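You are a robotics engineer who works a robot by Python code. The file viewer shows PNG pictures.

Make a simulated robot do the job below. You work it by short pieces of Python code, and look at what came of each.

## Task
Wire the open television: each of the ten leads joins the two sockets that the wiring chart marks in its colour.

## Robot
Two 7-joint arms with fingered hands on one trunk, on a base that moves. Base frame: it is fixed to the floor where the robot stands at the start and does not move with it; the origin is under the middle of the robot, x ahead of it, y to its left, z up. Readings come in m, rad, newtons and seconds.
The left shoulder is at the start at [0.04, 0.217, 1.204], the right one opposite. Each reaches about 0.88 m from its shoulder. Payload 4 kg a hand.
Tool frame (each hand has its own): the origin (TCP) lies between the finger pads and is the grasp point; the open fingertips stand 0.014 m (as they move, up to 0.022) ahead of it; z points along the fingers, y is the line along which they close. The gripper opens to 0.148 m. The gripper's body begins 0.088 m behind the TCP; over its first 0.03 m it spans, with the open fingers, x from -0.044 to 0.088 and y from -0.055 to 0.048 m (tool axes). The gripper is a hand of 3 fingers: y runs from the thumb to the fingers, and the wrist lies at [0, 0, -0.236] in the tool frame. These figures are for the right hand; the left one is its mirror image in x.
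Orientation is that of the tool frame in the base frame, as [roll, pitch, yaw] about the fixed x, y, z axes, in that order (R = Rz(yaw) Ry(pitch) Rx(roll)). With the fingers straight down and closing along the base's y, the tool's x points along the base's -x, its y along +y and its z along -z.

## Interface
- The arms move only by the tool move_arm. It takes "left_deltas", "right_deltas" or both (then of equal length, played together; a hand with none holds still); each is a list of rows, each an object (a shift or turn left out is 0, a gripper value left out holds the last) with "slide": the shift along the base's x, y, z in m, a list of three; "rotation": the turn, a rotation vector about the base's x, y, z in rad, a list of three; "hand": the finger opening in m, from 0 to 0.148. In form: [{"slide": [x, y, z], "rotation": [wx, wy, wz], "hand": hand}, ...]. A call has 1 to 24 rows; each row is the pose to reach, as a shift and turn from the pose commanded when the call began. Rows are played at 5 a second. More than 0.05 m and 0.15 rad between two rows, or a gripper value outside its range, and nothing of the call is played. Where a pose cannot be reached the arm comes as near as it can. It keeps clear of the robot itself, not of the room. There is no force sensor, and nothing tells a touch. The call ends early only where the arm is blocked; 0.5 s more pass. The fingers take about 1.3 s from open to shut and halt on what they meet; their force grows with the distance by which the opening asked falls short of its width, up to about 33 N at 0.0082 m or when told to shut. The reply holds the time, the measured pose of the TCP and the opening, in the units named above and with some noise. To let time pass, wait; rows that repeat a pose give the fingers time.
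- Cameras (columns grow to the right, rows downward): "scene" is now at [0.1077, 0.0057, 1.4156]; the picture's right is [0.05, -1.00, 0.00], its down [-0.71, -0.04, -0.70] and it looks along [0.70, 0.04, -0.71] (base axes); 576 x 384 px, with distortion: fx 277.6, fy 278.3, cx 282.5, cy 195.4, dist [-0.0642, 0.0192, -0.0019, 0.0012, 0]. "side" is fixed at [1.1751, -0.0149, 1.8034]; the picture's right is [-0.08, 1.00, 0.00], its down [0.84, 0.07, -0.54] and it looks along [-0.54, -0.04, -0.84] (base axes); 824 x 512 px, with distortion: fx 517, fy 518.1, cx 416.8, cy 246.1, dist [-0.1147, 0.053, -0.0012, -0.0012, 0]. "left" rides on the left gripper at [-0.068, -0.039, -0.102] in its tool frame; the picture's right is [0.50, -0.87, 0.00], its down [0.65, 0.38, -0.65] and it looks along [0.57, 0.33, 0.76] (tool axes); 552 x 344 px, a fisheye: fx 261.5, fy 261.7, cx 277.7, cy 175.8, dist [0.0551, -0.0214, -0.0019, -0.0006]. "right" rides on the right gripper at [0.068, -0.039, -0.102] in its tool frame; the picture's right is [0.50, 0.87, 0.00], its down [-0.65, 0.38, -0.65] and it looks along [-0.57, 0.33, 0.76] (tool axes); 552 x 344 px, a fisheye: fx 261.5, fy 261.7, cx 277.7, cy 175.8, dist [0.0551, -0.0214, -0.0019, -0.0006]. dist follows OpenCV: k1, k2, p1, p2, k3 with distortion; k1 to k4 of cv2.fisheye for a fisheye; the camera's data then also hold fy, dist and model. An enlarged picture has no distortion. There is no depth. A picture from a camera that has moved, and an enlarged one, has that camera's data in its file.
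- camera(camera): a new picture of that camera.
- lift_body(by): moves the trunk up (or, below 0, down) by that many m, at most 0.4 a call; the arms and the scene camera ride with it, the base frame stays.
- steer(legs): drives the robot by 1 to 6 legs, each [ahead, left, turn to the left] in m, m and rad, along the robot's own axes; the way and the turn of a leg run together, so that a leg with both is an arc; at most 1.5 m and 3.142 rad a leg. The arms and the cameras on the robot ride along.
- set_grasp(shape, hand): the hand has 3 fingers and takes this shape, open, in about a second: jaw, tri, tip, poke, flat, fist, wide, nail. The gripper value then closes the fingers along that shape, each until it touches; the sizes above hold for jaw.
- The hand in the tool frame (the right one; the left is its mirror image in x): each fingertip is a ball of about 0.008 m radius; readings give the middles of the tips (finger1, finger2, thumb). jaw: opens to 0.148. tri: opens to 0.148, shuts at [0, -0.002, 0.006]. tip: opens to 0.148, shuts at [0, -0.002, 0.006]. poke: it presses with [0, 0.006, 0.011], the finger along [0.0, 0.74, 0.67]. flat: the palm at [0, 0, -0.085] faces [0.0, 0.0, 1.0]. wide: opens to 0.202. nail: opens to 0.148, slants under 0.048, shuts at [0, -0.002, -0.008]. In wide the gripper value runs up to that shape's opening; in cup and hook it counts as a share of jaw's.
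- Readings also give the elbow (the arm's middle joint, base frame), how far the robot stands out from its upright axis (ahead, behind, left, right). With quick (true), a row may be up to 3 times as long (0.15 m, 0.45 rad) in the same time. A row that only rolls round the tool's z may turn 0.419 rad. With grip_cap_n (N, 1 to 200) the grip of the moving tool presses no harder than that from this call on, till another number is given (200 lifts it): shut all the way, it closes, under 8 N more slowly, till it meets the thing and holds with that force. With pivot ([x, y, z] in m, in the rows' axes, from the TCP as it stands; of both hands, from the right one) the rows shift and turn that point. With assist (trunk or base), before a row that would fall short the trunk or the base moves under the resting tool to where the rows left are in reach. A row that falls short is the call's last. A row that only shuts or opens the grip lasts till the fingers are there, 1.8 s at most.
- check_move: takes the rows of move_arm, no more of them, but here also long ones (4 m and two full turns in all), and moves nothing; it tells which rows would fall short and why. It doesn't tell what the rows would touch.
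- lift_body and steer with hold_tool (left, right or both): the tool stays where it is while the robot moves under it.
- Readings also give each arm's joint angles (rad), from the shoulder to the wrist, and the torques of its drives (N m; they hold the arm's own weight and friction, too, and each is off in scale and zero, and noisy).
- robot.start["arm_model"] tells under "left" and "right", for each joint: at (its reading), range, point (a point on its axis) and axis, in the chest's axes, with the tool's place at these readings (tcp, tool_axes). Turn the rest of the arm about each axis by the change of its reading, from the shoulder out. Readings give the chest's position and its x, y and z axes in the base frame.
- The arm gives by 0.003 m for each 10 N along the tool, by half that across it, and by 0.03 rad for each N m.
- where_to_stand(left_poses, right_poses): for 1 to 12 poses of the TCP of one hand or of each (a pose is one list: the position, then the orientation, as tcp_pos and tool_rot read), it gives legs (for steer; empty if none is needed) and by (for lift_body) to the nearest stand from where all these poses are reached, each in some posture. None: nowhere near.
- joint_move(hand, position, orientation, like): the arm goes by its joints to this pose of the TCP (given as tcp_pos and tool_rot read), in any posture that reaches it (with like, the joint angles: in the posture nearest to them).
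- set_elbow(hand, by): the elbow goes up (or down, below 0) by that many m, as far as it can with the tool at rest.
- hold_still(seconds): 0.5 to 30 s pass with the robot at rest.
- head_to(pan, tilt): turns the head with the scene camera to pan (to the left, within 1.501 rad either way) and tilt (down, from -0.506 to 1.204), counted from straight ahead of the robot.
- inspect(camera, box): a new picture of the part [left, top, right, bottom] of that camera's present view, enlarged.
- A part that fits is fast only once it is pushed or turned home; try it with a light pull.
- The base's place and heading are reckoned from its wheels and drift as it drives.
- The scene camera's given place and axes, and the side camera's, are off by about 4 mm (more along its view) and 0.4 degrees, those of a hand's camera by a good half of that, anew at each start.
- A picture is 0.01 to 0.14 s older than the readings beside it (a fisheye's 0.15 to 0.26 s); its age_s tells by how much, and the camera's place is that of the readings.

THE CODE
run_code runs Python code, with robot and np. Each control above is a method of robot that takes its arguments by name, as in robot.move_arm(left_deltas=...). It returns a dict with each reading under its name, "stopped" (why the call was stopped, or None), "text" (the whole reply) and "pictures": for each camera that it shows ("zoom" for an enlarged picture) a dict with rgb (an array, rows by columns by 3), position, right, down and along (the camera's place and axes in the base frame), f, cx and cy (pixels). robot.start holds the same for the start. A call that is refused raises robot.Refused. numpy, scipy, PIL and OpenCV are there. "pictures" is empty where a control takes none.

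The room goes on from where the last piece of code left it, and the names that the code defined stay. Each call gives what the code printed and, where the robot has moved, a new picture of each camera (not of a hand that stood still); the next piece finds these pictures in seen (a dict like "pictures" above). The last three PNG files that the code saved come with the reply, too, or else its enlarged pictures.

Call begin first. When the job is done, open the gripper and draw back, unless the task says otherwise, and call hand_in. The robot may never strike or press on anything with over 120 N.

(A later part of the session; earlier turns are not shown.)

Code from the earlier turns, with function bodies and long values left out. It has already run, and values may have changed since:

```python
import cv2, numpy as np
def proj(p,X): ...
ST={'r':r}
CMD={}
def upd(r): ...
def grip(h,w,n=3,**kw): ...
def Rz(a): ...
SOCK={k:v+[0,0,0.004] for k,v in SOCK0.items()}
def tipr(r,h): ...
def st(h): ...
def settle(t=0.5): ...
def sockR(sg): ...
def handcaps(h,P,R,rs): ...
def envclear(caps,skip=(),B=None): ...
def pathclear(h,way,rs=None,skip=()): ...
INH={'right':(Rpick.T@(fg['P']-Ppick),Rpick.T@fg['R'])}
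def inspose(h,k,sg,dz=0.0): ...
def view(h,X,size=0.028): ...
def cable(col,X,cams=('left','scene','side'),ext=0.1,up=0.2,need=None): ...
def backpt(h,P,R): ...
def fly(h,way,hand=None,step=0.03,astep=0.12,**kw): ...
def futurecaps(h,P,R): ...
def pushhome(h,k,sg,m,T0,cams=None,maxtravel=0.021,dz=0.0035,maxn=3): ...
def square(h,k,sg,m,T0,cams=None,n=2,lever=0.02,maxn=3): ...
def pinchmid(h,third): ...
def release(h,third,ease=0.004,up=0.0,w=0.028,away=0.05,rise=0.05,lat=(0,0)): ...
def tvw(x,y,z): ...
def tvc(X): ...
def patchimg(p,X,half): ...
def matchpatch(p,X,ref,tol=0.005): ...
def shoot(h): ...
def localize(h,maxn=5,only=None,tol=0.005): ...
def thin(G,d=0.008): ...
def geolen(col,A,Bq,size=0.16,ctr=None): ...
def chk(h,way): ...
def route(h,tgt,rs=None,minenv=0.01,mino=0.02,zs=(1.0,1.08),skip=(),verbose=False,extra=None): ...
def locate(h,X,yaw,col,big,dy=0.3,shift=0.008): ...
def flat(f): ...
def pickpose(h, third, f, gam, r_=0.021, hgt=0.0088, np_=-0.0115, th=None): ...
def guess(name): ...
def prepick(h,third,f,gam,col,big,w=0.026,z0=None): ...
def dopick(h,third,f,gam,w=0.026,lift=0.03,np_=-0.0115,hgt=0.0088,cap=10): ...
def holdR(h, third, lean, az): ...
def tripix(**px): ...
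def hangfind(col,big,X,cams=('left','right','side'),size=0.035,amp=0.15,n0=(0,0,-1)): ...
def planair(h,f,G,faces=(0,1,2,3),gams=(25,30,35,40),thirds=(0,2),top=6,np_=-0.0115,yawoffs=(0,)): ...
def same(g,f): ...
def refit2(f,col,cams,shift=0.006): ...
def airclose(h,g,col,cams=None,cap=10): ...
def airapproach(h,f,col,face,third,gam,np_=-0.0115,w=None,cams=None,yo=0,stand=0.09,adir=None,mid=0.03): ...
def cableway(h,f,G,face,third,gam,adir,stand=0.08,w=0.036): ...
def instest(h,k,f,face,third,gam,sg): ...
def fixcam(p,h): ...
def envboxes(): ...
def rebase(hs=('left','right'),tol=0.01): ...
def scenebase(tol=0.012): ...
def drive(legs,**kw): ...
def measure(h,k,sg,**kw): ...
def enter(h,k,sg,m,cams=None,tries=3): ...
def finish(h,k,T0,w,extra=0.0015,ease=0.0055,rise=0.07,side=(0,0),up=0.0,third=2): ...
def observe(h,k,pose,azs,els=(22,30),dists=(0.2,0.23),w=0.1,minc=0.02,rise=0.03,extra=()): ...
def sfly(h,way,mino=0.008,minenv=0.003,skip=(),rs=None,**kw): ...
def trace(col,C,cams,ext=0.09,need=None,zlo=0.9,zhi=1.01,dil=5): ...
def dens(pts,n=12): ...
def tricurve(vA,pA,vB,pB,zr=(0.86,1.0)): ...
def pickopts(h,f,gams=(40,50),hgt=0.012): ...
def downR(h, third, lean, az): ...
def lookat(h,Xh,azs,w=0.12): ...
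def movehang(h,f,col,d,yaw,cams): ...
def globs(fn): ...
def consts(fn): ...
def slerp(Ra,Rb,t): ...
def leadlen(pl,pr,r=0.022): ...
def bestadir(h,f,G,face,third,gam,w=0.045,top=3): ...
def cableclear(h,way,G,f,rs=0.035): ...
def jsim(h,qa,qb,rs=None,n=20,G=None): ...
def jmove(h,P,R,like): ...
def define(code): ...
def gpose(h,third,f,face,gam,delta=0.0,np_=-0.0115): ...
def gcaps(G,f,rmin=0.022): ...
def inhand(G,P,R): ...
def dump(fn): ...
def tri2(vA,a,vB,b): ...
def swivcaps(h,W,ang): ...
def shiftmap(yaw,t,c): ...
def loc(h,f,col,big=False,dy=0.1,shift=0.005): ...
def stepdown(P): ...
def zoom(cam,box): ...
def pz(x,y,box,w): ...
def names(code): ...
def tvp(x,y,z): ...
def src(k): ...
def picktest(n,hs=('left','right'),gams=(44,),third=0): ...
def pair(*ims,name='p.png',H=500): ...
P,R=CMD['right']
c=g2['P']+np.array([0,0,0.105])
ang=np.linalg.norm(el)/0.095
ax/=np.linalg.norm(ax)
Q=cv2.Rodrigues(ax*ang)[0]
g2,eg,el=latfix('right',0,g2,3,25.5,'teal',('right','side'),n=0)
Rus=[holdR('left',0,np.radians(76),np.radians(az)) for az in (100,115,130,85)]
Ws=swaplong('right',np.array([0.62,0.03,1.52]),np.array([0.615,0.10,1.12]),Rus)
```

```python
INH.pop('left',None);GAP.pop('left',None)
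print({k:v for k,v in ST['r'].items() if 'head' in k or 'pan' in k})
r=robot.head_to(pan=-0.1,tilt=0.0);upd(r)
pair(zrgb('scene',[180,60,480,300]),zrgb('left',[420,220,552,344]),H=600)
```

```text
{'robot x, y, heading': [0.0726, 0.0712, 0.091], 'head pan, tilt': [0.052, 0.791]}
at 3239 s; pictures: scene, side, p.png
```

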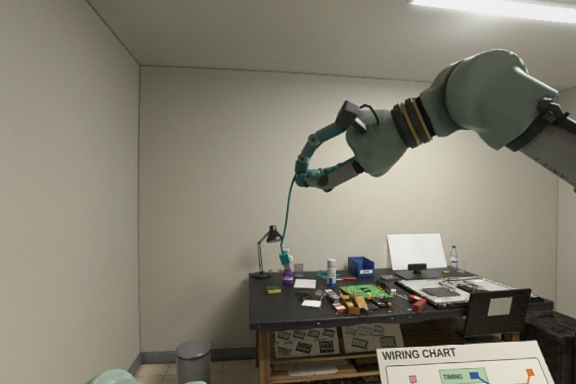

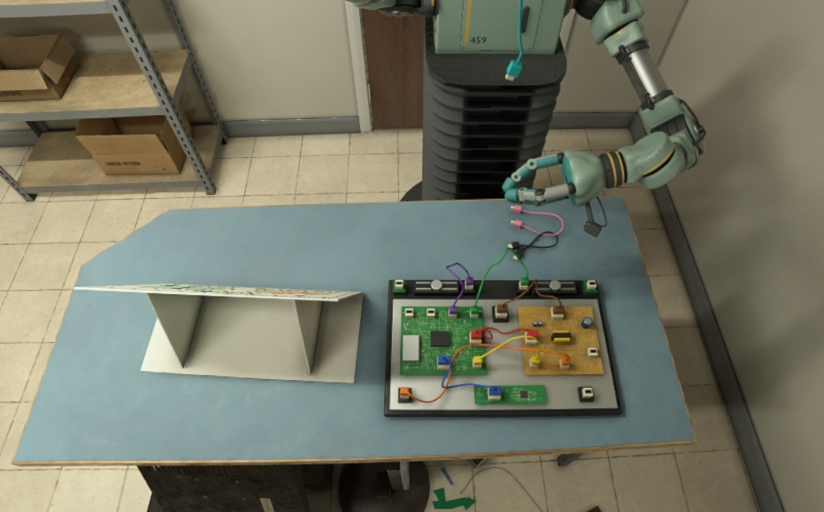

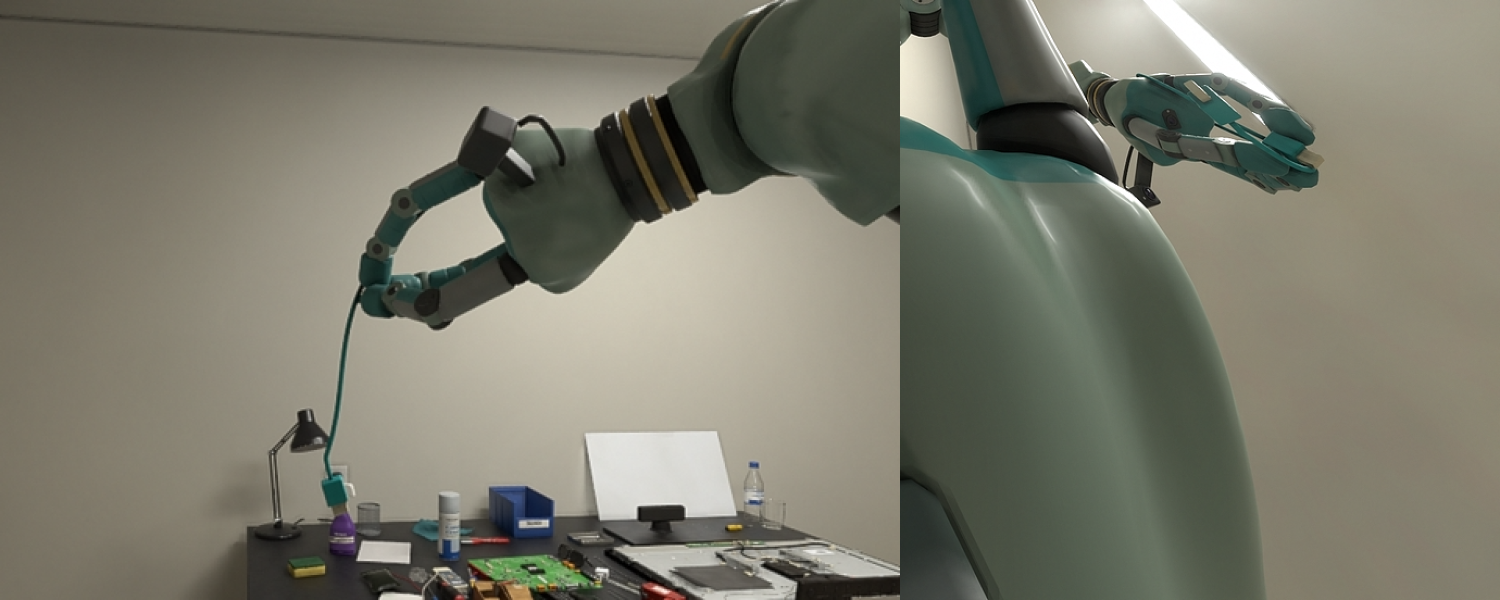

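```python
Pl,Rl=CMD['left'];Pr,Rr=CMD['right']
W=[(Pl+np.array([-0.02,0.2,0.0]),Rl)];print(pathclear('left',W));run1('left',W,step=0.02)
W=[(np.array([0.68,0.03,1.33]),Rr)];print(pathclear('right',W));run1('right',W,step=0.008)
upd(robot.head_to(pan=-0.1,tilt=0.3))
u,v=proj(fixcam(robot.camera(camera='side')['pictures']['side'],'side'),CMD['right'][0]-0.08*Rr[:,2]);print(u,v)
pair(zrgb('side',[u-110,max(0,v-70),u+110,max(0,v-70)+140]),zrgb('right',[100,60,452,344]),H=600)
```

```text
{'ik': True, 'env': (0.1694, 'plug_green2'), 'other': 0.3511, 'arm': (0.1115, 'table'), 'q': array([ 0.95,  0.81, -0.54,  1.48, -1.4 ,  1.58, -0.43])}
left tcp [0.5923, 0.2996, 1.12] q [0.941, 0.812, -0.524, 1.52, -1.4, 1.566, -0.394] elbow [0.2974, 0.5646, 1.0634] w 0.0 tips r [0.0075 0.0071 0.0074]
{'ik': True, 'env': (0.2699, 'chart'), 'other': 0.3123, 'arm': (0.3483, 'chart'), 'q': array([ 1.93,  0.81, -1.39,  1.72,  1.95, -0.87,  1.1 ])}
right tcp [0.6797, 0.0301, 1.3289] q [1.932, 0.824, -1.391, 1.744, 1.936, -0.864, 1.124] elbow [0.4037, -0.364, 1.2995] w 0.0092 tips r [0.0043 0.0168 0.0113]
439.4977170833943 84.97769334950564
at 3271 s; pictures: scene, right, left, side, p.png
```

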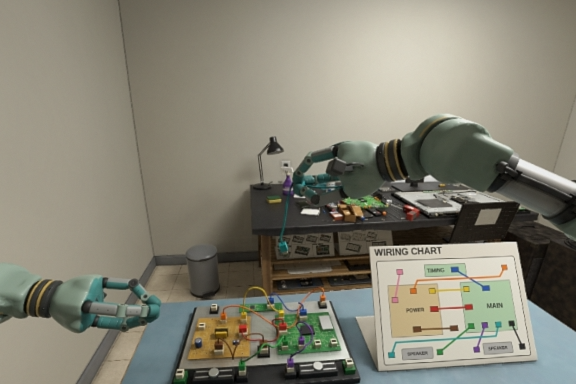

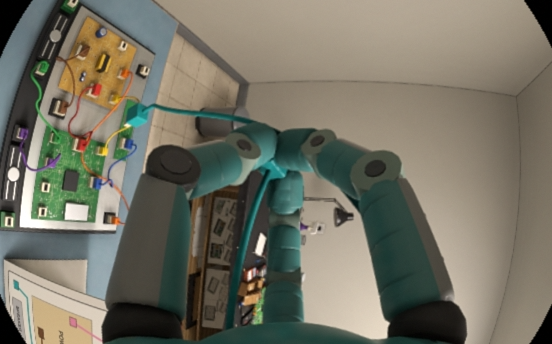

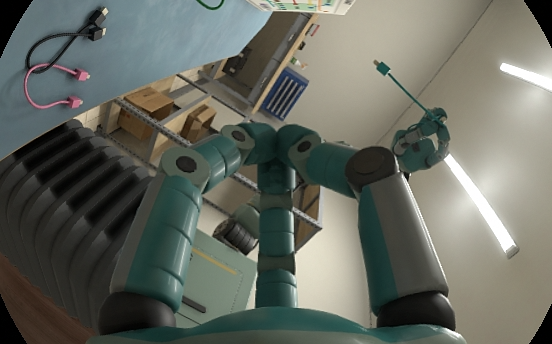

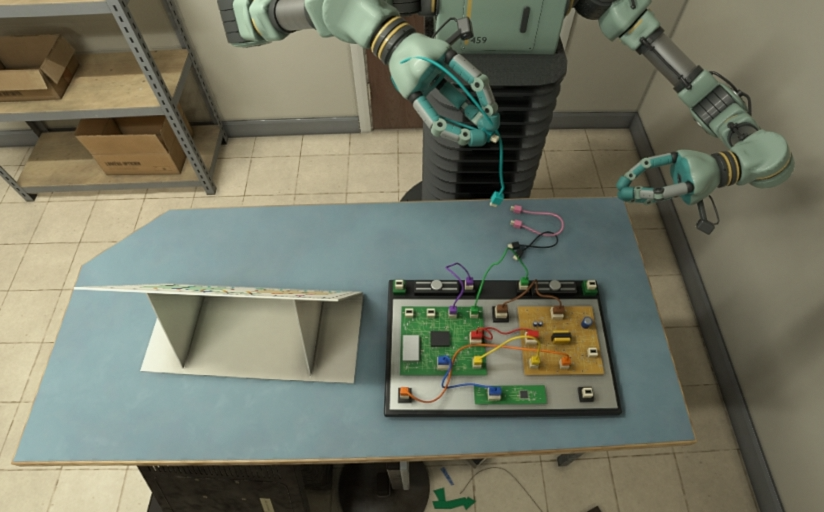

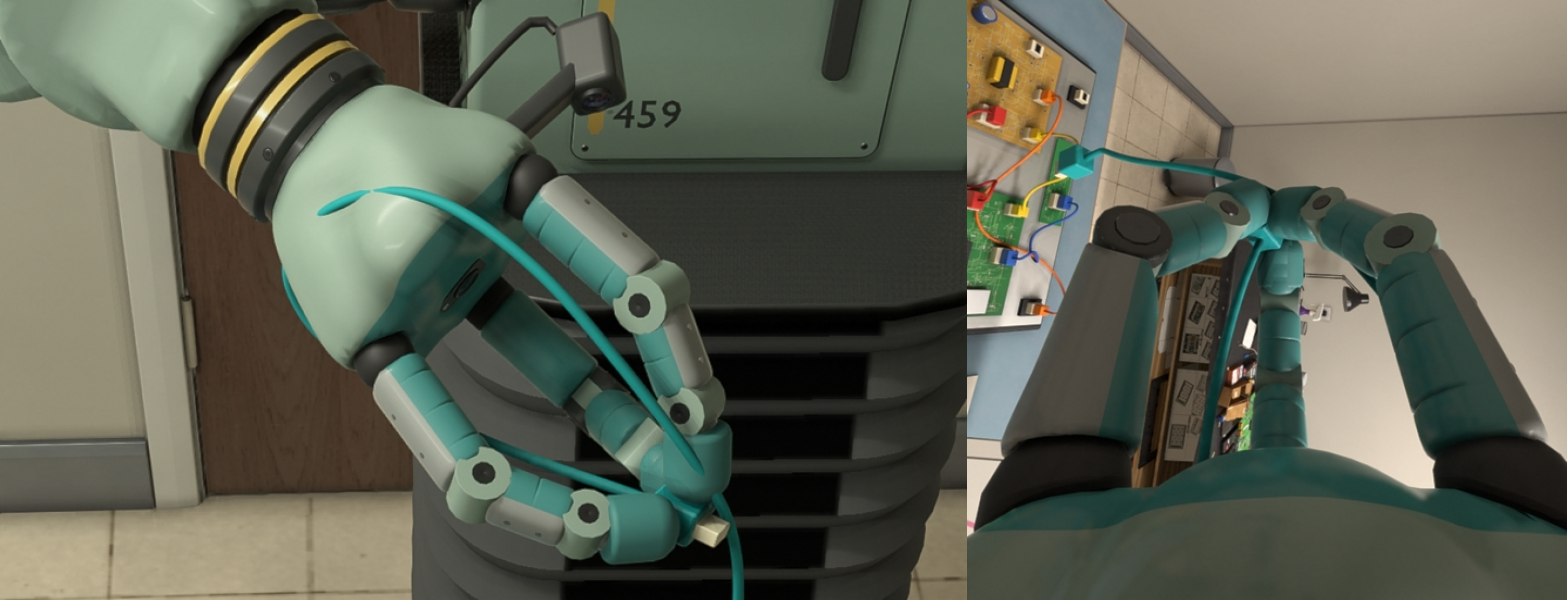

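```python
Pr,Rr=CMD['right']
for yw in (0.2,0.45,0.6):
    R2=Rz(yw)@Rr
    W=[(np.array([0.55,0.02,1.30]),R2),(np.array([0.55,0.02,1.03]),R2)]
    print(yw,pathclear('right',W),chk('right',W)[:30])
    for ro in (60,90,110):
        W2=W+[(W[-1][0],R2@Rz(np.radians(ro)))];q=armok('right',W2);print('  ',ro,None if q is None else q.round(2),envclear(handcaps('right',*W2[-1],tipr(ST['r'],'right'))))
```

```text
0.2 {'ik': True, 'env': (0.139, 'plug_purple2'), 'other': 0.2501, 'arm': (0.2057, 'table'), 'q': array([ 1.22,  1.09, -1.46,  2.25,  1.14, -0.35,  1.08])} every row is in reach
   60 None (0.138, 'table')
   90 None (0.136, 'table')
   110 None (0.1416, 'table')
0.45 {'ik': True, 'env': (0.1341, 'plug_purple2'), 'other': 0.2502, 'arm': (0.203, 'table'), 'q': array([ 1.09,  1.04, -1.24,  2.04,  2.2 , -0.6 ,  0.07])} every row is in reach
   60 [ 1.3   1.06 -1.52  2.04  2.37 -0.47  0.91] (0.1334, 'plug_purple2')
   90 [ 1.41  1.06 -1.66  2.04  2.5  -0.41  1.29] (0.136, 'table')
   110 [ 1.48  1.05 -1.75  2.04  2.6  -0.38  1.53] (0.1416, 'table')
0.6 {'ik': True, 'env': (0.1318, 'plug_purple2'), 'other': 0.2504, 'arm': (0.1752, 'chartbk'), 'q': array([ 1.06,  0.98, -1.15,  1.91,  2.45, -0.85, -0.09])} every row is in reach
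   60 [ 1.27  1.01 -1.45  1.91  2.63 -0.72  0.75] (0.1306, 'plug_purple2')
   90 [ 1.38  1.01 -1.6   1.91  2.73 -0.67  1.16] (0.136, 'table')
   110 [ 1.45  1.01 -1.7   1.91  2.81 -0.64  1.42] (0.1416, 'table')
at 3271 s; pictures: scene, side
```

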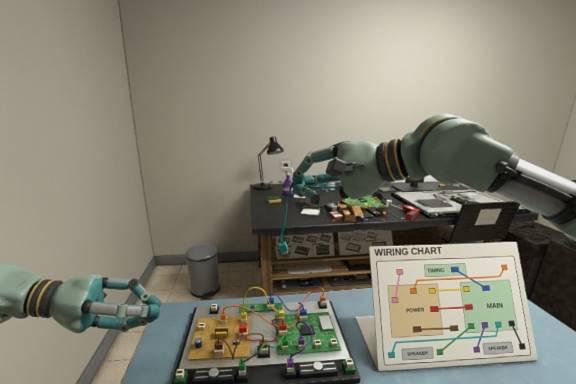

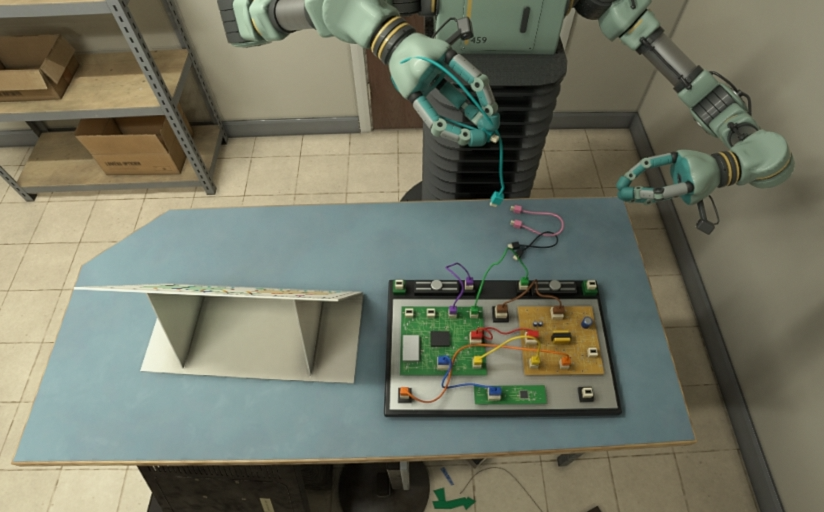

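```python
upd(robot.head_to(pan=0.052,tilt=0.791))
R2=Rz(0.55)@Rr
run1('right',[(np.array([0.55,0.02,1.30]),R2)],step=0.008,astep=0.04);settle(1.0)
run1('right',[(np.array([0.55,0.02,1.035]),R2)],step=0.008)
a=zrgb('side',[330,120,560,290])
run1('right',[(np.array([0.55,0.02,1.035]),R2@Rz(np.radians(90)))],astep=0.06);settle(1.0)
pair(a,zrgb('side',[330,120,560,290]),H=600)
```

```text
right tcp [0.5516, 0.0191, 1.3002] q [1.703, 0.944, -1.129, 1.845, 2.628, -1.101, 0.525] elbow [0.3919, -0.4012, 1.2408] w 0.0092 tips r [0.0043 0.0168 0.0113]
right tcp [0.5508, 0.0182, 1.0344] q [1.058, 1.012, -1.155, 1.972, 2.381, -0.771, -0.047] elbow [0.3555, -0.4181, 1.1016] w 0.0092 tips r [0.0043 0.0168 0.0113]
right tcp [0.5485, 0.0199, 1.0357] q [1.307, 1.042, -1.487, 1.979, 2.557, -0.628, 1.319] elbow [0.363, -0.4204, 1.1448] w 0.0092 tips r [0.0043 0.0167 0.0113]
at 3337 s; pictures: scene, right, side, p.png
```

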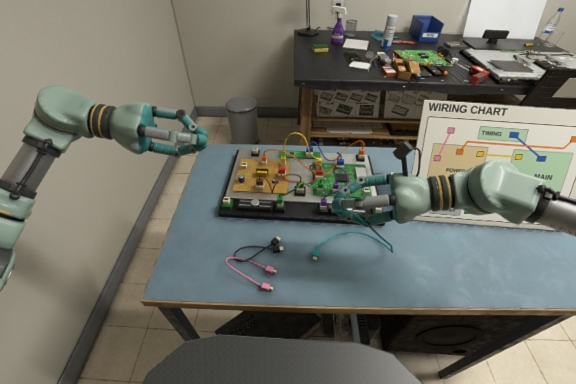

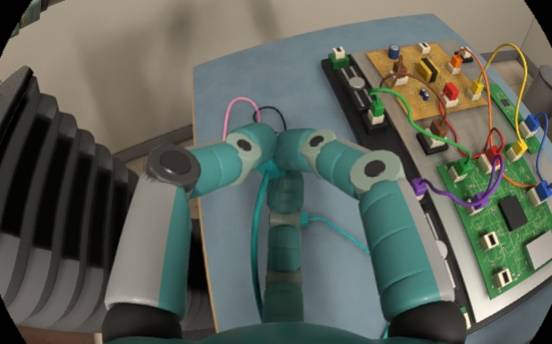

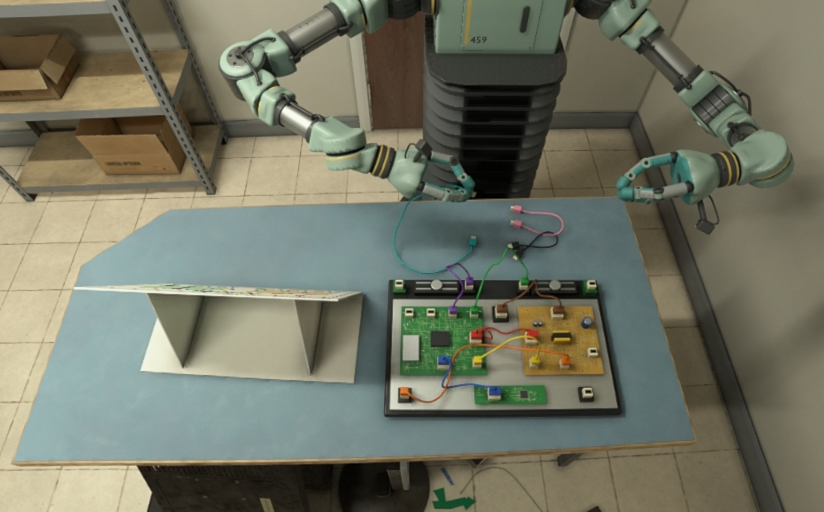

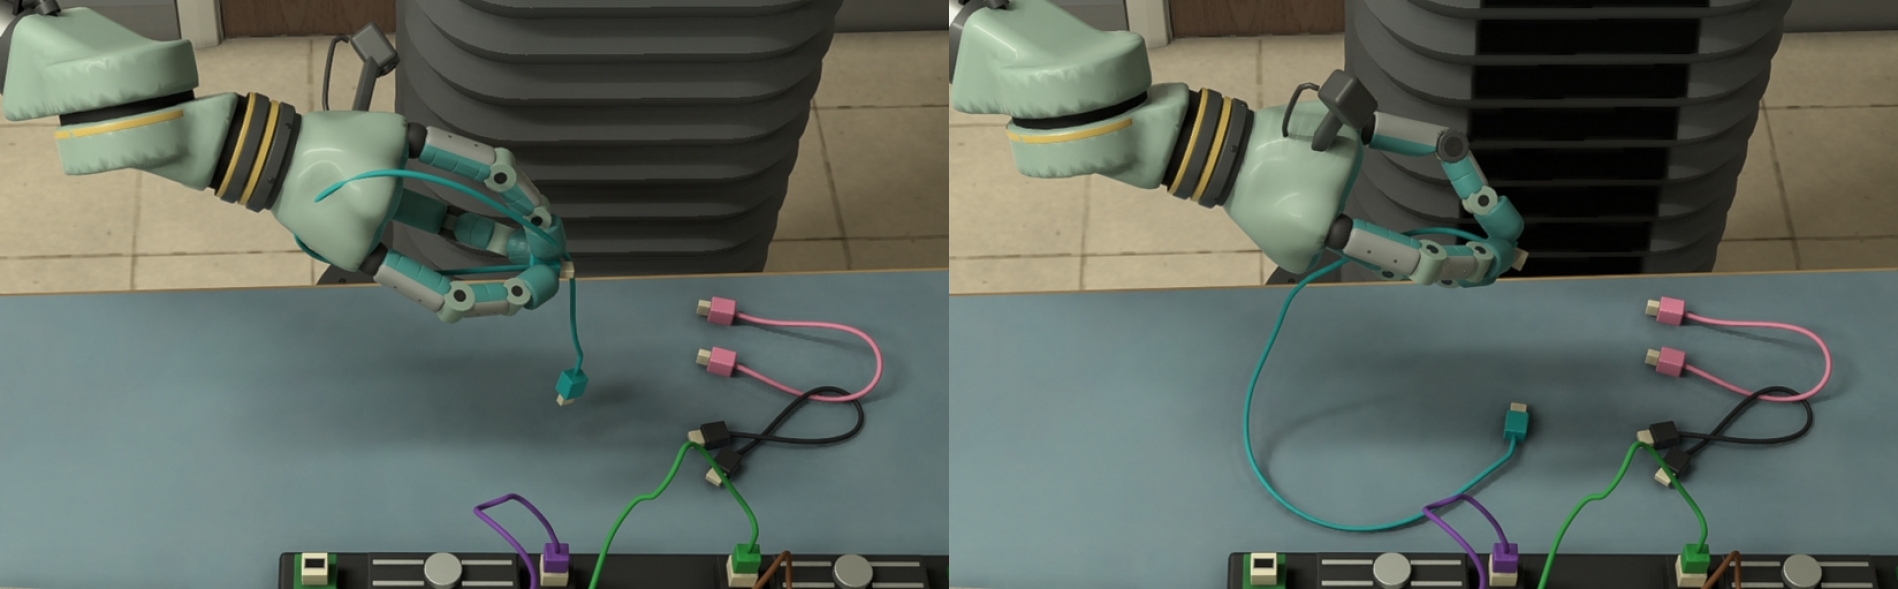

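```python
R3=R2@Rz(np.radians(-10))
run1('right',[(np.array([0.55,0.02,1.06]),R3)],astep=0.06)
W=[(np.array([0.55,0.02,1.30]),R3),(np.array([0.56,0.03,1.42]),Rz(-0.3)@R3),(np.array([0.60,0.03,1.54]),Rz(-0.45)@R3)]
print(pathclear('right',W),chk('right',W))
run1('right',W,step=0.008,astep=0.04);settle(3)
pair(zrgb('side',[400,0,660,260]),zrgb('scene',[170,0,400,260]),H=600)
```

```text
right tcp [0.5495, 0.0194, 1.0603] q [1.012, 0.984, -0.998, 1.988, 2.327, -0.885, -0.052] elbow [0.3573, -0.4144, 1.0927] w 0.008 tips r [0.0038 0.0171 0.0116]
{'ik': True, 'env': (0.1891, 'plug_purple2'), 'other': 0.2502, 'arm': (0.1966, 'table'), 'q': array([ 2.24,  0.61, -1.18,  1.28,  2.42, -1.41,  0.96])} every row is in reach
right tcp [0.6003, 0.0297, 1.5401] q [2.234, 0.628, -1.164, 1.316, 2.416, -1.414, 0.974] elbow [0.3897, -0.3124, 1.4028] w 0.0084 tips r [0.0035 0.0166 0.0104]
at 3418 s; pictures: scene, right, side, p.png
```

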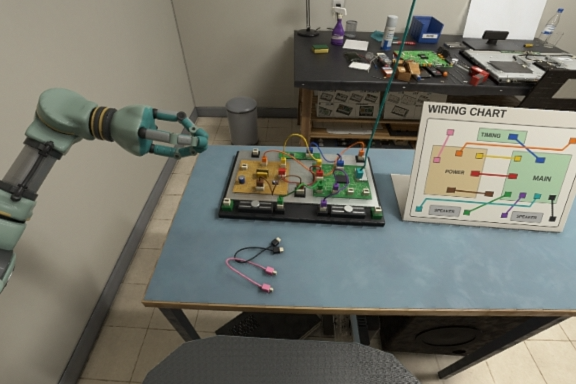

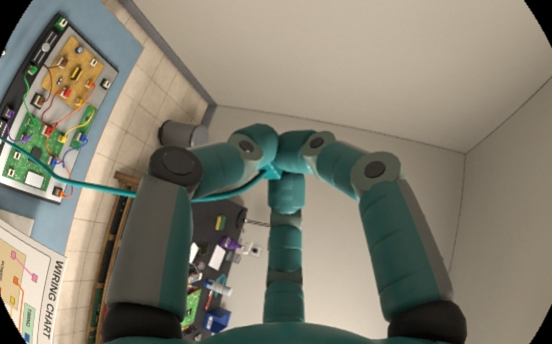

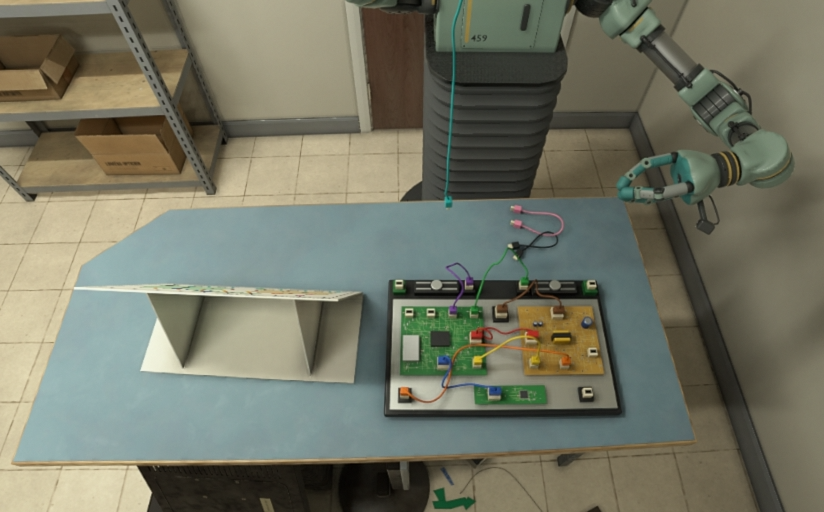

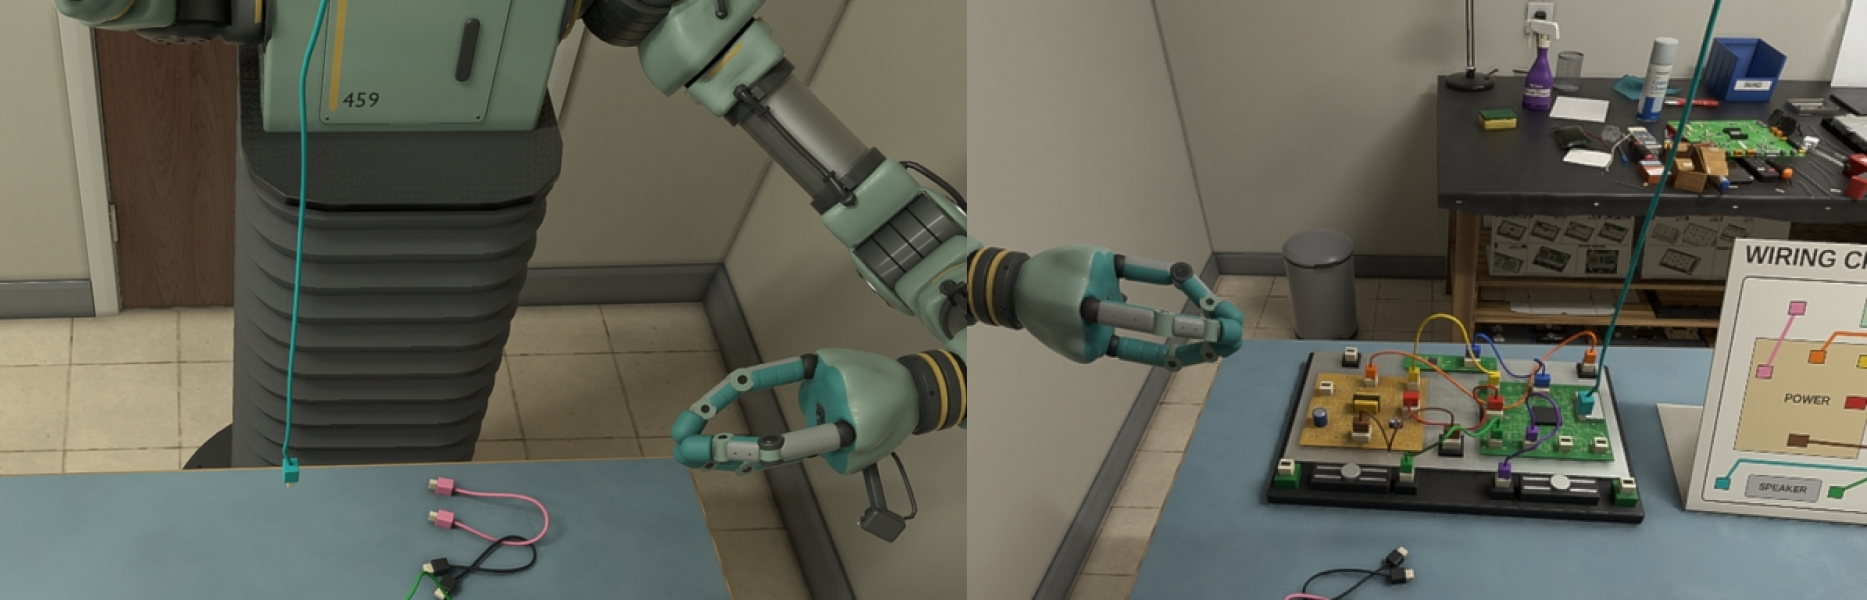

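```python
Pr,Rr=CMD['right']
run1('right',[(Pr+np.array([0.03,0.09,0]),Rr)],step=0.004);settle(4)
seen2={c:robot.camera(camera=c)['pictures'][c] for c in ('side','scene')}
X0=np.array([0.615,0.075,1.06])
ff=findhang('teal',X0)
print(ff['R'].round(2))
pair(view('side',ff['P']+np.array([0,0,0.05]),0.08)['rgb'],view('scene',ff['P']+np.array([0,0,0.05]),0.08)['rgb'],view('left',ff['P']+np.array([0,0,0.05]),0.08)['rgb'])
```

```text
right tcp [0.6315, 0.1219, 1.5396] q [2.211, 0.414, -1.182, 1.176, 2.278, -1.318, 0.962] elbow [0.4153, -0.2391, 1.4182] w 0.0083 tips r [0.0029 0.0166 0.0099]
('left', 'side', 'scene')
P [0.6287 0.08   1.0541] n [ 0.9071  0.0984 -0.4093] w [-0.0848 -0.9097 -0.4065] inl 41/108 rms 0.058 [ 1.2401 -0.0972  0.3608 -0.6413 -0.4047  0.4096 -0.5978  0.5021 -0.7721]
[[ 0.41 -0.08  0.91]
 [-0.4  -0.91  0.1 ]
 [ 0.82 -0.41 -0.41]]
at 3444 s; pictures: scene, right, side, ov.png, p.png
```

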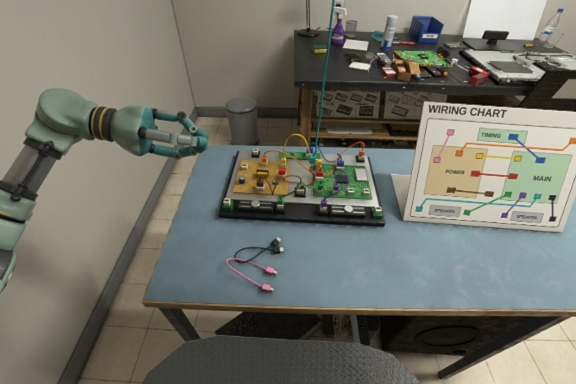

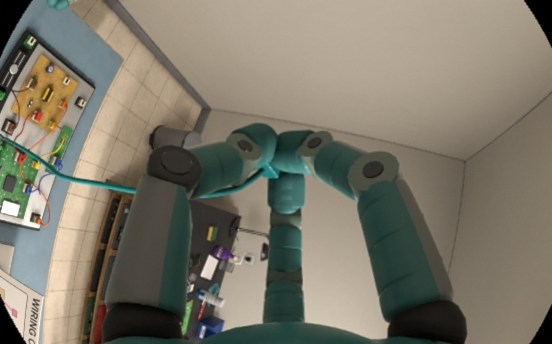

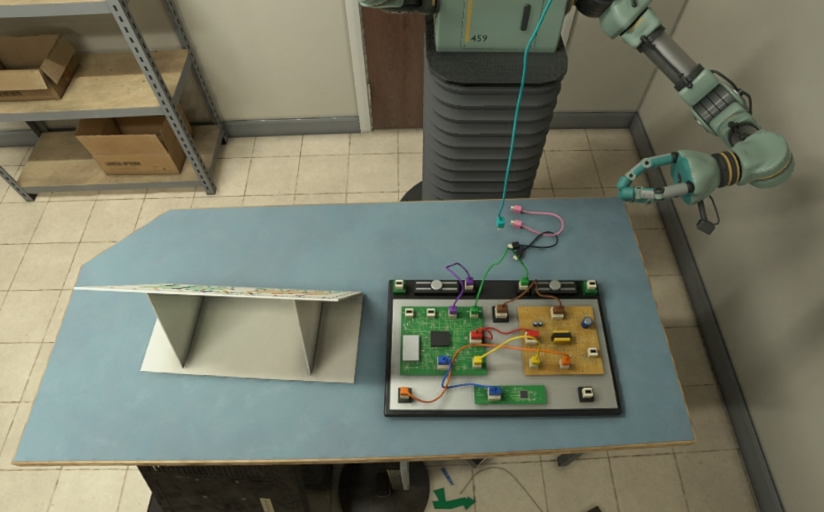

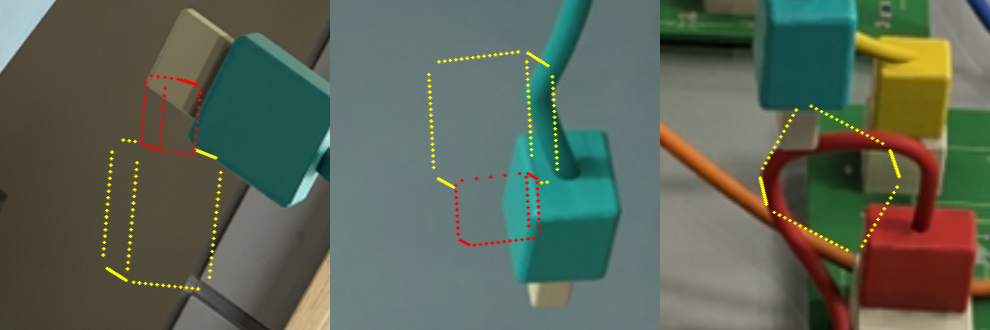

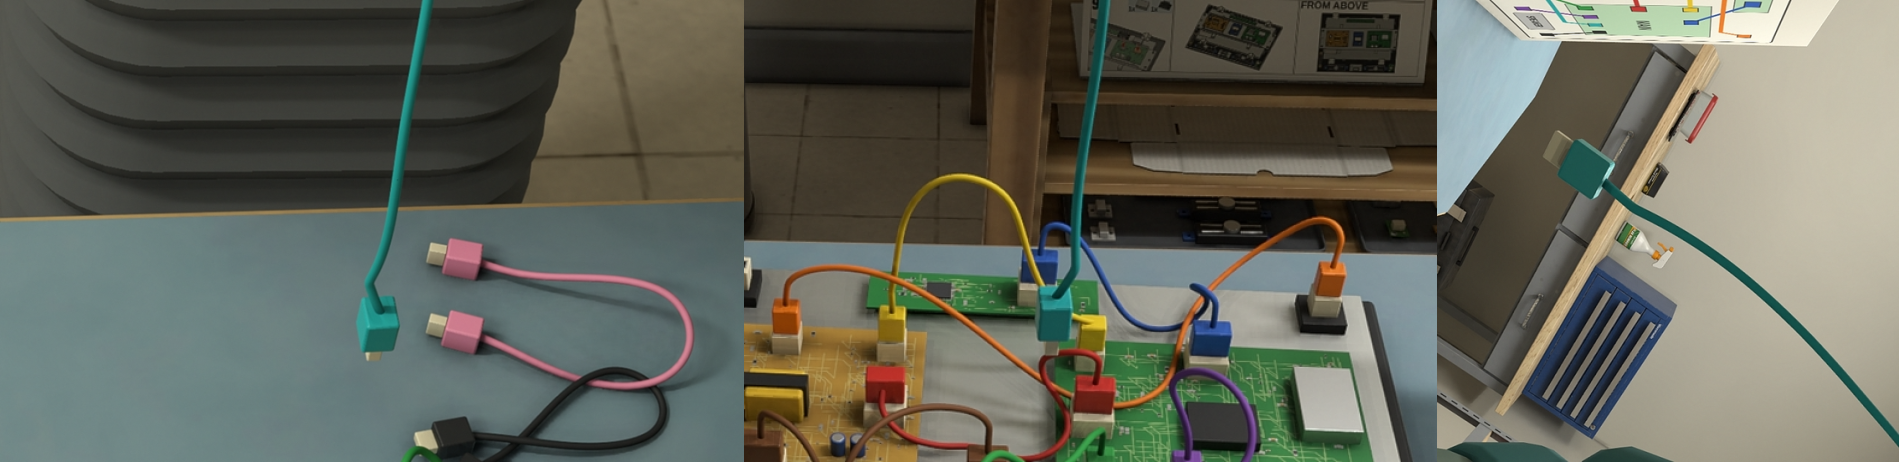

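```python
X0=tripix(side=(500,221),scene=(316.5,163))
ff=findhang('teal',X0,amp=0.5)
print(ff['R'].round(2))
```

```text
tri [0.6333 0.0809 1.0612] [5.5 5.5]
('left', 'side', 'scene')
P [0.6398 0.0859 1.0574] n [ 0.0004 -0.0093 -1.    ] w [-0.9899 -0.1418  0.0009] inl 157/227 rms 0.049 [ 0.2026  0.4961 -0.0703 -0.0638  0.7046  0.1562 -0.1385 -1.2025 -0.086 ]
[[ 0.14 -0.99  0.  ]
 [-0.99 -0.14 -0.01]
 [ 0.01  0.   -1.  ]]
at 3444 s; pictures: ov.png
```

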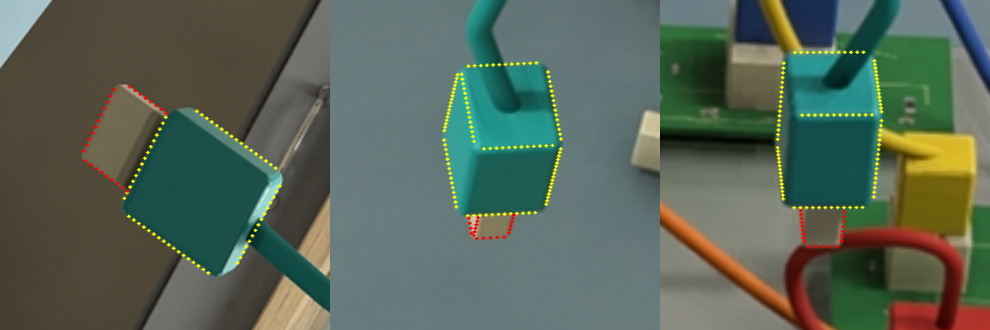

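```python
V=np.asarray(cable('teal',ff['P'],cams=('side','left'),ext=0.05,up=0.15));V=(V-ff['P'])*1000
pts=[[0,0,17]]
for z in range(30,160,15):
    s=V[(abs(V[:,2]-z)<4)]
    if len(s): print(z,len(s),np.median(s,axis=0).round(),s.std(0).round());pts.append(np.median(s,axis=0))
print(backpt('right',*CMD['right'])-ff['P'])
```

```text
30 22 [ 0. -4. 28.] [1. 3. 2.]
45 23 [ 0. -4. 46.] [1. 2. 2.]
60 21 [ 2. -4. 60.] [1. 2. 2.]
75 18 [ 1. -4. 76.] [1. 1. 2.]
90 24 [ 1. -4. 89.] [1. 2. 2.]
105 20 [ -2.  -4. 104.] [1. 1. 2.]
120 18 [ -4.  -5. 120.] [1. 1. 2.]
135 22 [ -7.  -4. 134.] [1. 2. 2.]
150 8 [ -9.  -5. 147.] [1. 1. 1.]
[-0.0015  0.0313  0.4773]
at 3444 s; pictures: 7628_zoom.png, 7629_zoom.png
```

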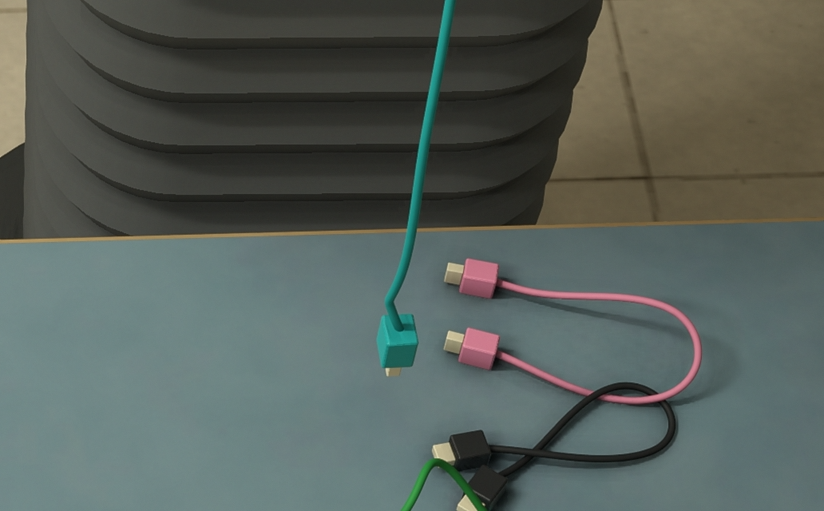

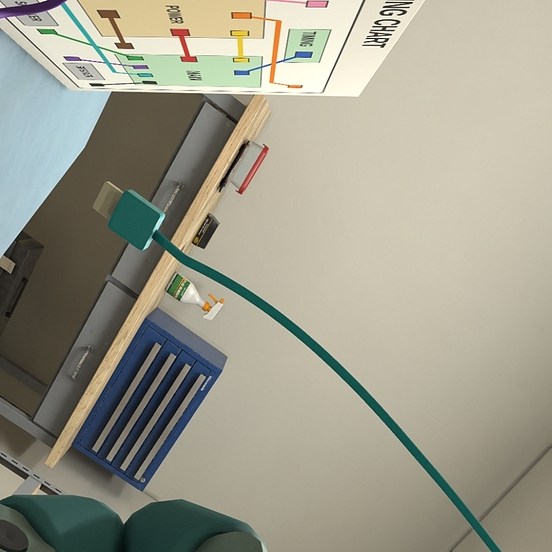

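```python
G=ff['P']+np.array(pts+[[-15,-5,200],[-18,-5,260],[-15,-8,330],[-12,-10,400]])/1000
G=np.array(dens(G,n=3)) if 0 else G
gtable('left',ff,G,gams=(20,24,28),thirds=(0,2))
fs=dict(P=SOCK['teal2'],R=sockR(1),D=ff['D'])
keep=dict(INH),dict(GAP)
for third in (0,2):
  for azw in (94,-175):
    P,R=rpose('left','teal2',third,azw,20,-0.0115);INH['left']=(R.T@(fs['P']-P),R.T@fs['R']);GAP['left']=third
    print(third,azw,tetherlen('left',(P,R),'teal1'))
INH.pop('left');GAP.pop('left')
p=inspose('right','teal1',1,0.0);insinfo('right','teal1');print(tetherlen('right',p,'teal2'))
```

```text
face 0 third 0 az -171   g20 cab -8.9 oth 153.4 gap 0  g24 cab -0.4 oth 163.1 gap 0  g28 cab  8.1 oth 174.5 gap 0
face 0 third 2 az -171   g20 cab -8.9 oth 153.4 gap 2  g24 cab -0.4 oth 163.1 gap 2  g28 cab  8.1 oth 174.5 gap 2
face 1 third 0 az   98   g20 cab  3.7 oth 164.8 gap 0  g24 cab 12.1 oth 175.8 gap 0  g28 cab 16.7 oth 188.1 gap 0
face 1 third 2 az   98   g20 cab  3.7 oth 164.8 gap 2  g24 cab 12.1 oth 175.8 gap 2  g28 cab 16.7 oth 188.1 gap 2
face 2 third 0 az    7   g20 cab  4.1 oth 184.3 gap 0  g24 cab 11.6 oth 197.5 gap 0  g28 cab 14.1 oth 211.7 gap 0
face 2 third 2 az    7   g20 cab  4.1 oth 184.3 gap 2  g24 cab 11.6 oth 197.5 gap 2  g28 cab 14.1 oth 211.7 gap 2
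face 3 third 0 az  -81   g20 cab -5.6 oth 176.1 gap 0  g24 cab  1.9 oth 188.6 gap 0  g28 cab  9.4 oth 202.2 gap 0
face 3 third 2 az  -81   g20 cab -5.6 oth 176.1 gap 2  g24 cab  1.9 oth 188.6 gap 2  g28 cab  9.4 oth 202.2 gap 2
0 94 (np.float64(0.3801910140657692), np.float64(0.4500187351103606))
0 -175 (np.float64(0.39668343057675054), np.float64(1.425014875329422))
2 94 (np.float64(0.38019074308244794), np.float64(0.4499736868771232))
2 -175 (np.float64(0.3966835124302344), np.float64(1.425012722240987))
right teal1 sg 1 third az -174 gap az 5 (0.0071, 'plug_purple1') {'green': 0.05, 'purple': 0.012, 'brown': 0.103, 'red': 0.067, 'yellow': 0.103, 'blue': 0.086, 'orange': 0.077} (array([ 1.43,  0.51, -1.55,  1.4 ,  1.65, -1.5 , -0.75]), 0.91)
right teal1 sg -1 third az 5 gap az -174 (0.0005, 'plug_purple1') {'green': 0.038, 'purple': 0.001, 'brown': 0.091, 'red': 0.052, 'yellow': 0.025, 'blue': 0.034, 'orange': 0.054} None
(np.float64(0.41720912025376083), np.float64(1.7529012434352995))
at 3444 s; pictures: none, as the robot has not moved
```

```python
G=np.vstack([np.linspace(G[i],G[i+1],4)[:-1] for i in range(len(G)-1)])
d=mkd('left',ff,G,1,0,24.5)
print(armok('left',[d['so'],d['pose']]))
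if tostand('left',d,ff,G):
    gg=grab('left',d,ff,'teal',('left','side'))
```

```text
[ 1.5323  0.2673 -1.2178  1.3335 -2.0648  1.8164  0.0228]
1 lead 0.044 loops 0.09 True (0.1377, 'plug_green2') 0.2009 (0.1742, 'table') True
left tcp [0.6302, 0.156, 1.0732] q [1.532, 0.421, -1.208, 1.447, -2.028, 1.847, -0.019] elbow [0.4298, 0.4449, 1.2001] w 0.0392 tips r [0.0274 0.0282 0.0285]
P [0.6422 0.0834 1.0583] n [-0.0074 -0.0115 -0.9999] w [-0.9907 -0.1355  0.0089] inl 123/149 rms 0.051 [-0.8 -0.   0.5  0.8  0.  -0.5]
P [0.64   0.0862 1.055 ] n [ 0.0081  0.0013 -1.    ] w [-0.9907 -0.1355 -0.0082] inl 118/136 rms 0.046 [ 0.3 -0.7 -0.4 -0.3  0.7  0.4]
err tool mm [-2.4  3.5  2.4] rot 0.8
P [0.6407 0.085  1.0561] n [ 0.0014  0.0106 -0.9999] w [-0.9905 -0.1372 -0.0028] inl 119/153 rms 0.051 [-0.2 -0.8 -0.1  0.2  0.8  0.1]
err tool mm [ 2.  -1.4 -0.6] rot 1.1
P [0.6409 0.0849 1.056 ] n [-0.0015  0.008  -1.    ] w [-0.9911 -0.1333  0.0004] inl 123/144 rms 0.052 [ 0.1 -0.9 -0.3 -0.1  0.9  0.3]
err tool mm [0.4 0.  0.4] rot 0.9
0.0092
P [0.6421 0.0857 1.0571] n [ 0.0801 -0.0796 -0.9936] w [-0.9857 -0.1547 -0.0671] inl 56/90 rms 0.069 [ 0.2946 -0.3488 -0.2027 -0.2712  0.4086  0.2479]
z in plug [0.34 0.07 0.94] tips [[-10.7, -0.7, -8.4], [0.5, 11.8, -11.2], [0.2, -11.6, -10.6]]
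left tcp [0.6411, 0.0944, 1.0701] q [1.543, 0.271, -1.229, 1.347, -2.047, 1.81, 0.03] elbow [0.4483, 0.3933, 1.2033] w 0.0091 tips r [0.0045 0.0142 0.0128]
at 3464 s; pictures: scene, left, side, ov.png
```

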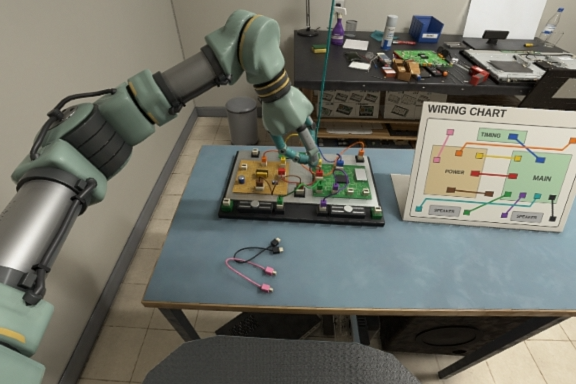

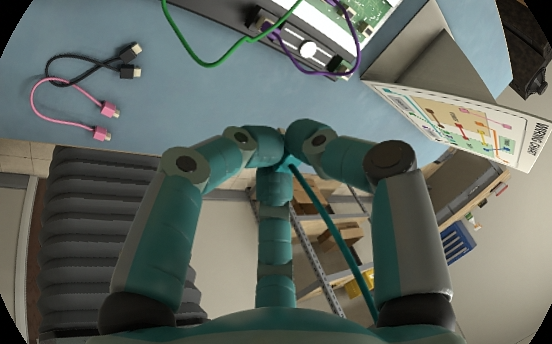

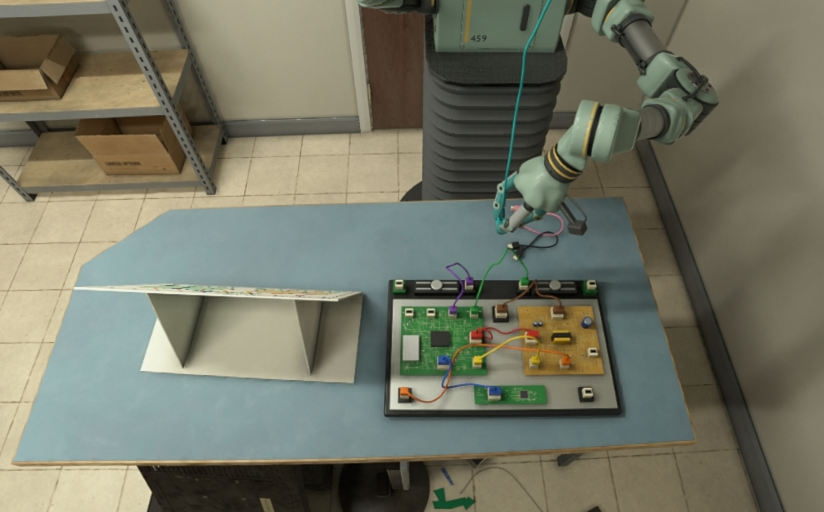

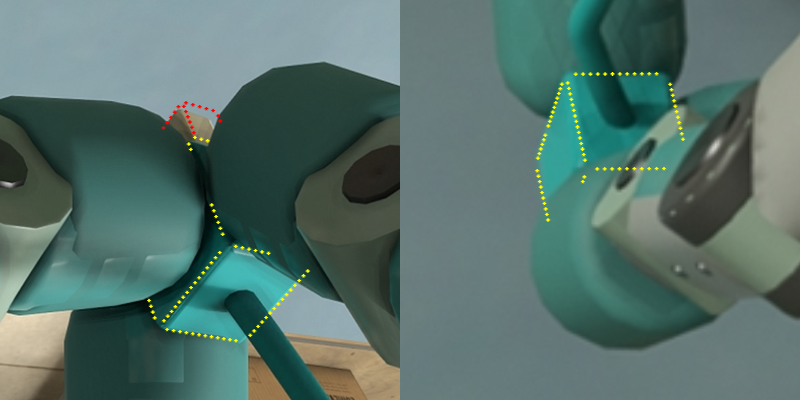

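```python
grip('left',0.0,n=2,grip_cap_n=7)
Pl,Rl=CMD['left'];Pr,Rr=CMD['right']
W={'left':[(Pl+np.array([0,0.01,0.05]),Rl),(np.array([0.62,0.17,1.17]),Rl),(np.array([0.62,0.20,1.20]),Rl)],
   'right':[(Pr+np.array([0,-0.03,-0.03]),Rr),(np.array([0.61,-0.02,1.40]),Rz(0.15)@Rr),(np.array([0.60,-0.02,1.25]),Rz(0.3)@Rr)]}
print(run2([W],step=0.008,astep=0.05));settle(1)
pair(zrgb('side',[380,0,680,260]),zrgb('scene',[150,0,420,260]),H=600)
tg=inspose('right','teal1',1,0.008)
out=holdscan('left','teal1',tg,N=100000,azr=(90,200),dr=(0.12,0.3),zr=(0.95,1.1),lar=(80,220),lnr=(0.2,1.3),Lmax=0.42,elmax=32)
```

```text
{'env': (0.1539, 'plug_green2'), 'hands': 0.1261, 'dist': 0.451, 'arm': (0.2749, 'table'), 'body': 0.294, 'ikleft': True, 'ikright': True, 'L': 0.493, 'th': 110, 'loops': 0.082}
left tcp [0.6195, 0.2, 1.2008] q [1.794, 0.463, -1.232, 1.309, -1.923, 2.065, -0.204] elbow [0.4109, 0.4569, 1.2897] w 0.0095 tips r [0.0061 0.0145 0.0141]
right tcp [0.6003, -0.0206, 1.2508] q [1.47, 0.997, -0.984, 1.833, 2.457, -1.101, 0.349] elbow [0.3813, -0.413, 1.1973] w 0.0087 tips r [0.0017 0.0164 0.0104]
True
{'own': 754, 'fov': 96573, 'reach': 630, 'L': 464, 'other': 165, 'env plug_green2': 11, 'env plug_brown2': 5, 'env plug_brown1': 1} 1397
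[-49. -77. 965.] [ 0.93 -0.12 -0.35] L 0.297 th 133 own 0.0179 vis 0.0047 el 10 dist 0.26 caz 155 loops 0.026 oth 0.032
[-52. -50. 966.] [ 0.76 -0.51 -0.4 ] L 0.311 th 127 own 0.0249 vis 0.0047 el 10 dist 0.27 caz 156 loops 0.036 oth 0.065
[-56. -62. 970.] [ 0.66 -0.64 -0.4 ] L 0.295 th 128 own 0.0166 vis 0.0049 el 10 dist 0.27 caz 152 loops 0.033 oth 0.051
[ -91. -112.  978.] [ 0.84 -0.39 -0.38] L 0.319 th 140 own 0.0306 vis 0.0041 el 10 dist 0.28 caz 163 loops 0.066 oth 0.051
[-91. -80. 990.] [ 0.84 -0.43 -0.33] L 0.332 th 134 own 0.0327 vis 0.0041 el 11 dist 0.29 caz 162 loops 0.069 oth 0.060
[-40. -41. 962.] [ 0.78 -0.45 -0.43] L 0.313 th 124 own 0.0262 vis 0.0047 el 11 dist 0.27 caz 155 loops 0.026 oth 0.071
[-86. -74. 971.] [ 0.51 -0.74 -0.44] L 0.302 th 133 own 0.0257 vis 0.0054 el 11 dist 0.27 caz 143 loops 0.037 oth 0.063
[-71. -61. 960.] [ 0.79 -0.47 -0.41] L 0.310 th 134 own 0.0266 vis 0.0054 el 11 dist 0.28 caz 142 loops 0.033 oth 0.066
at 3479 s; pictures: scene, right, left, side, p.png
```

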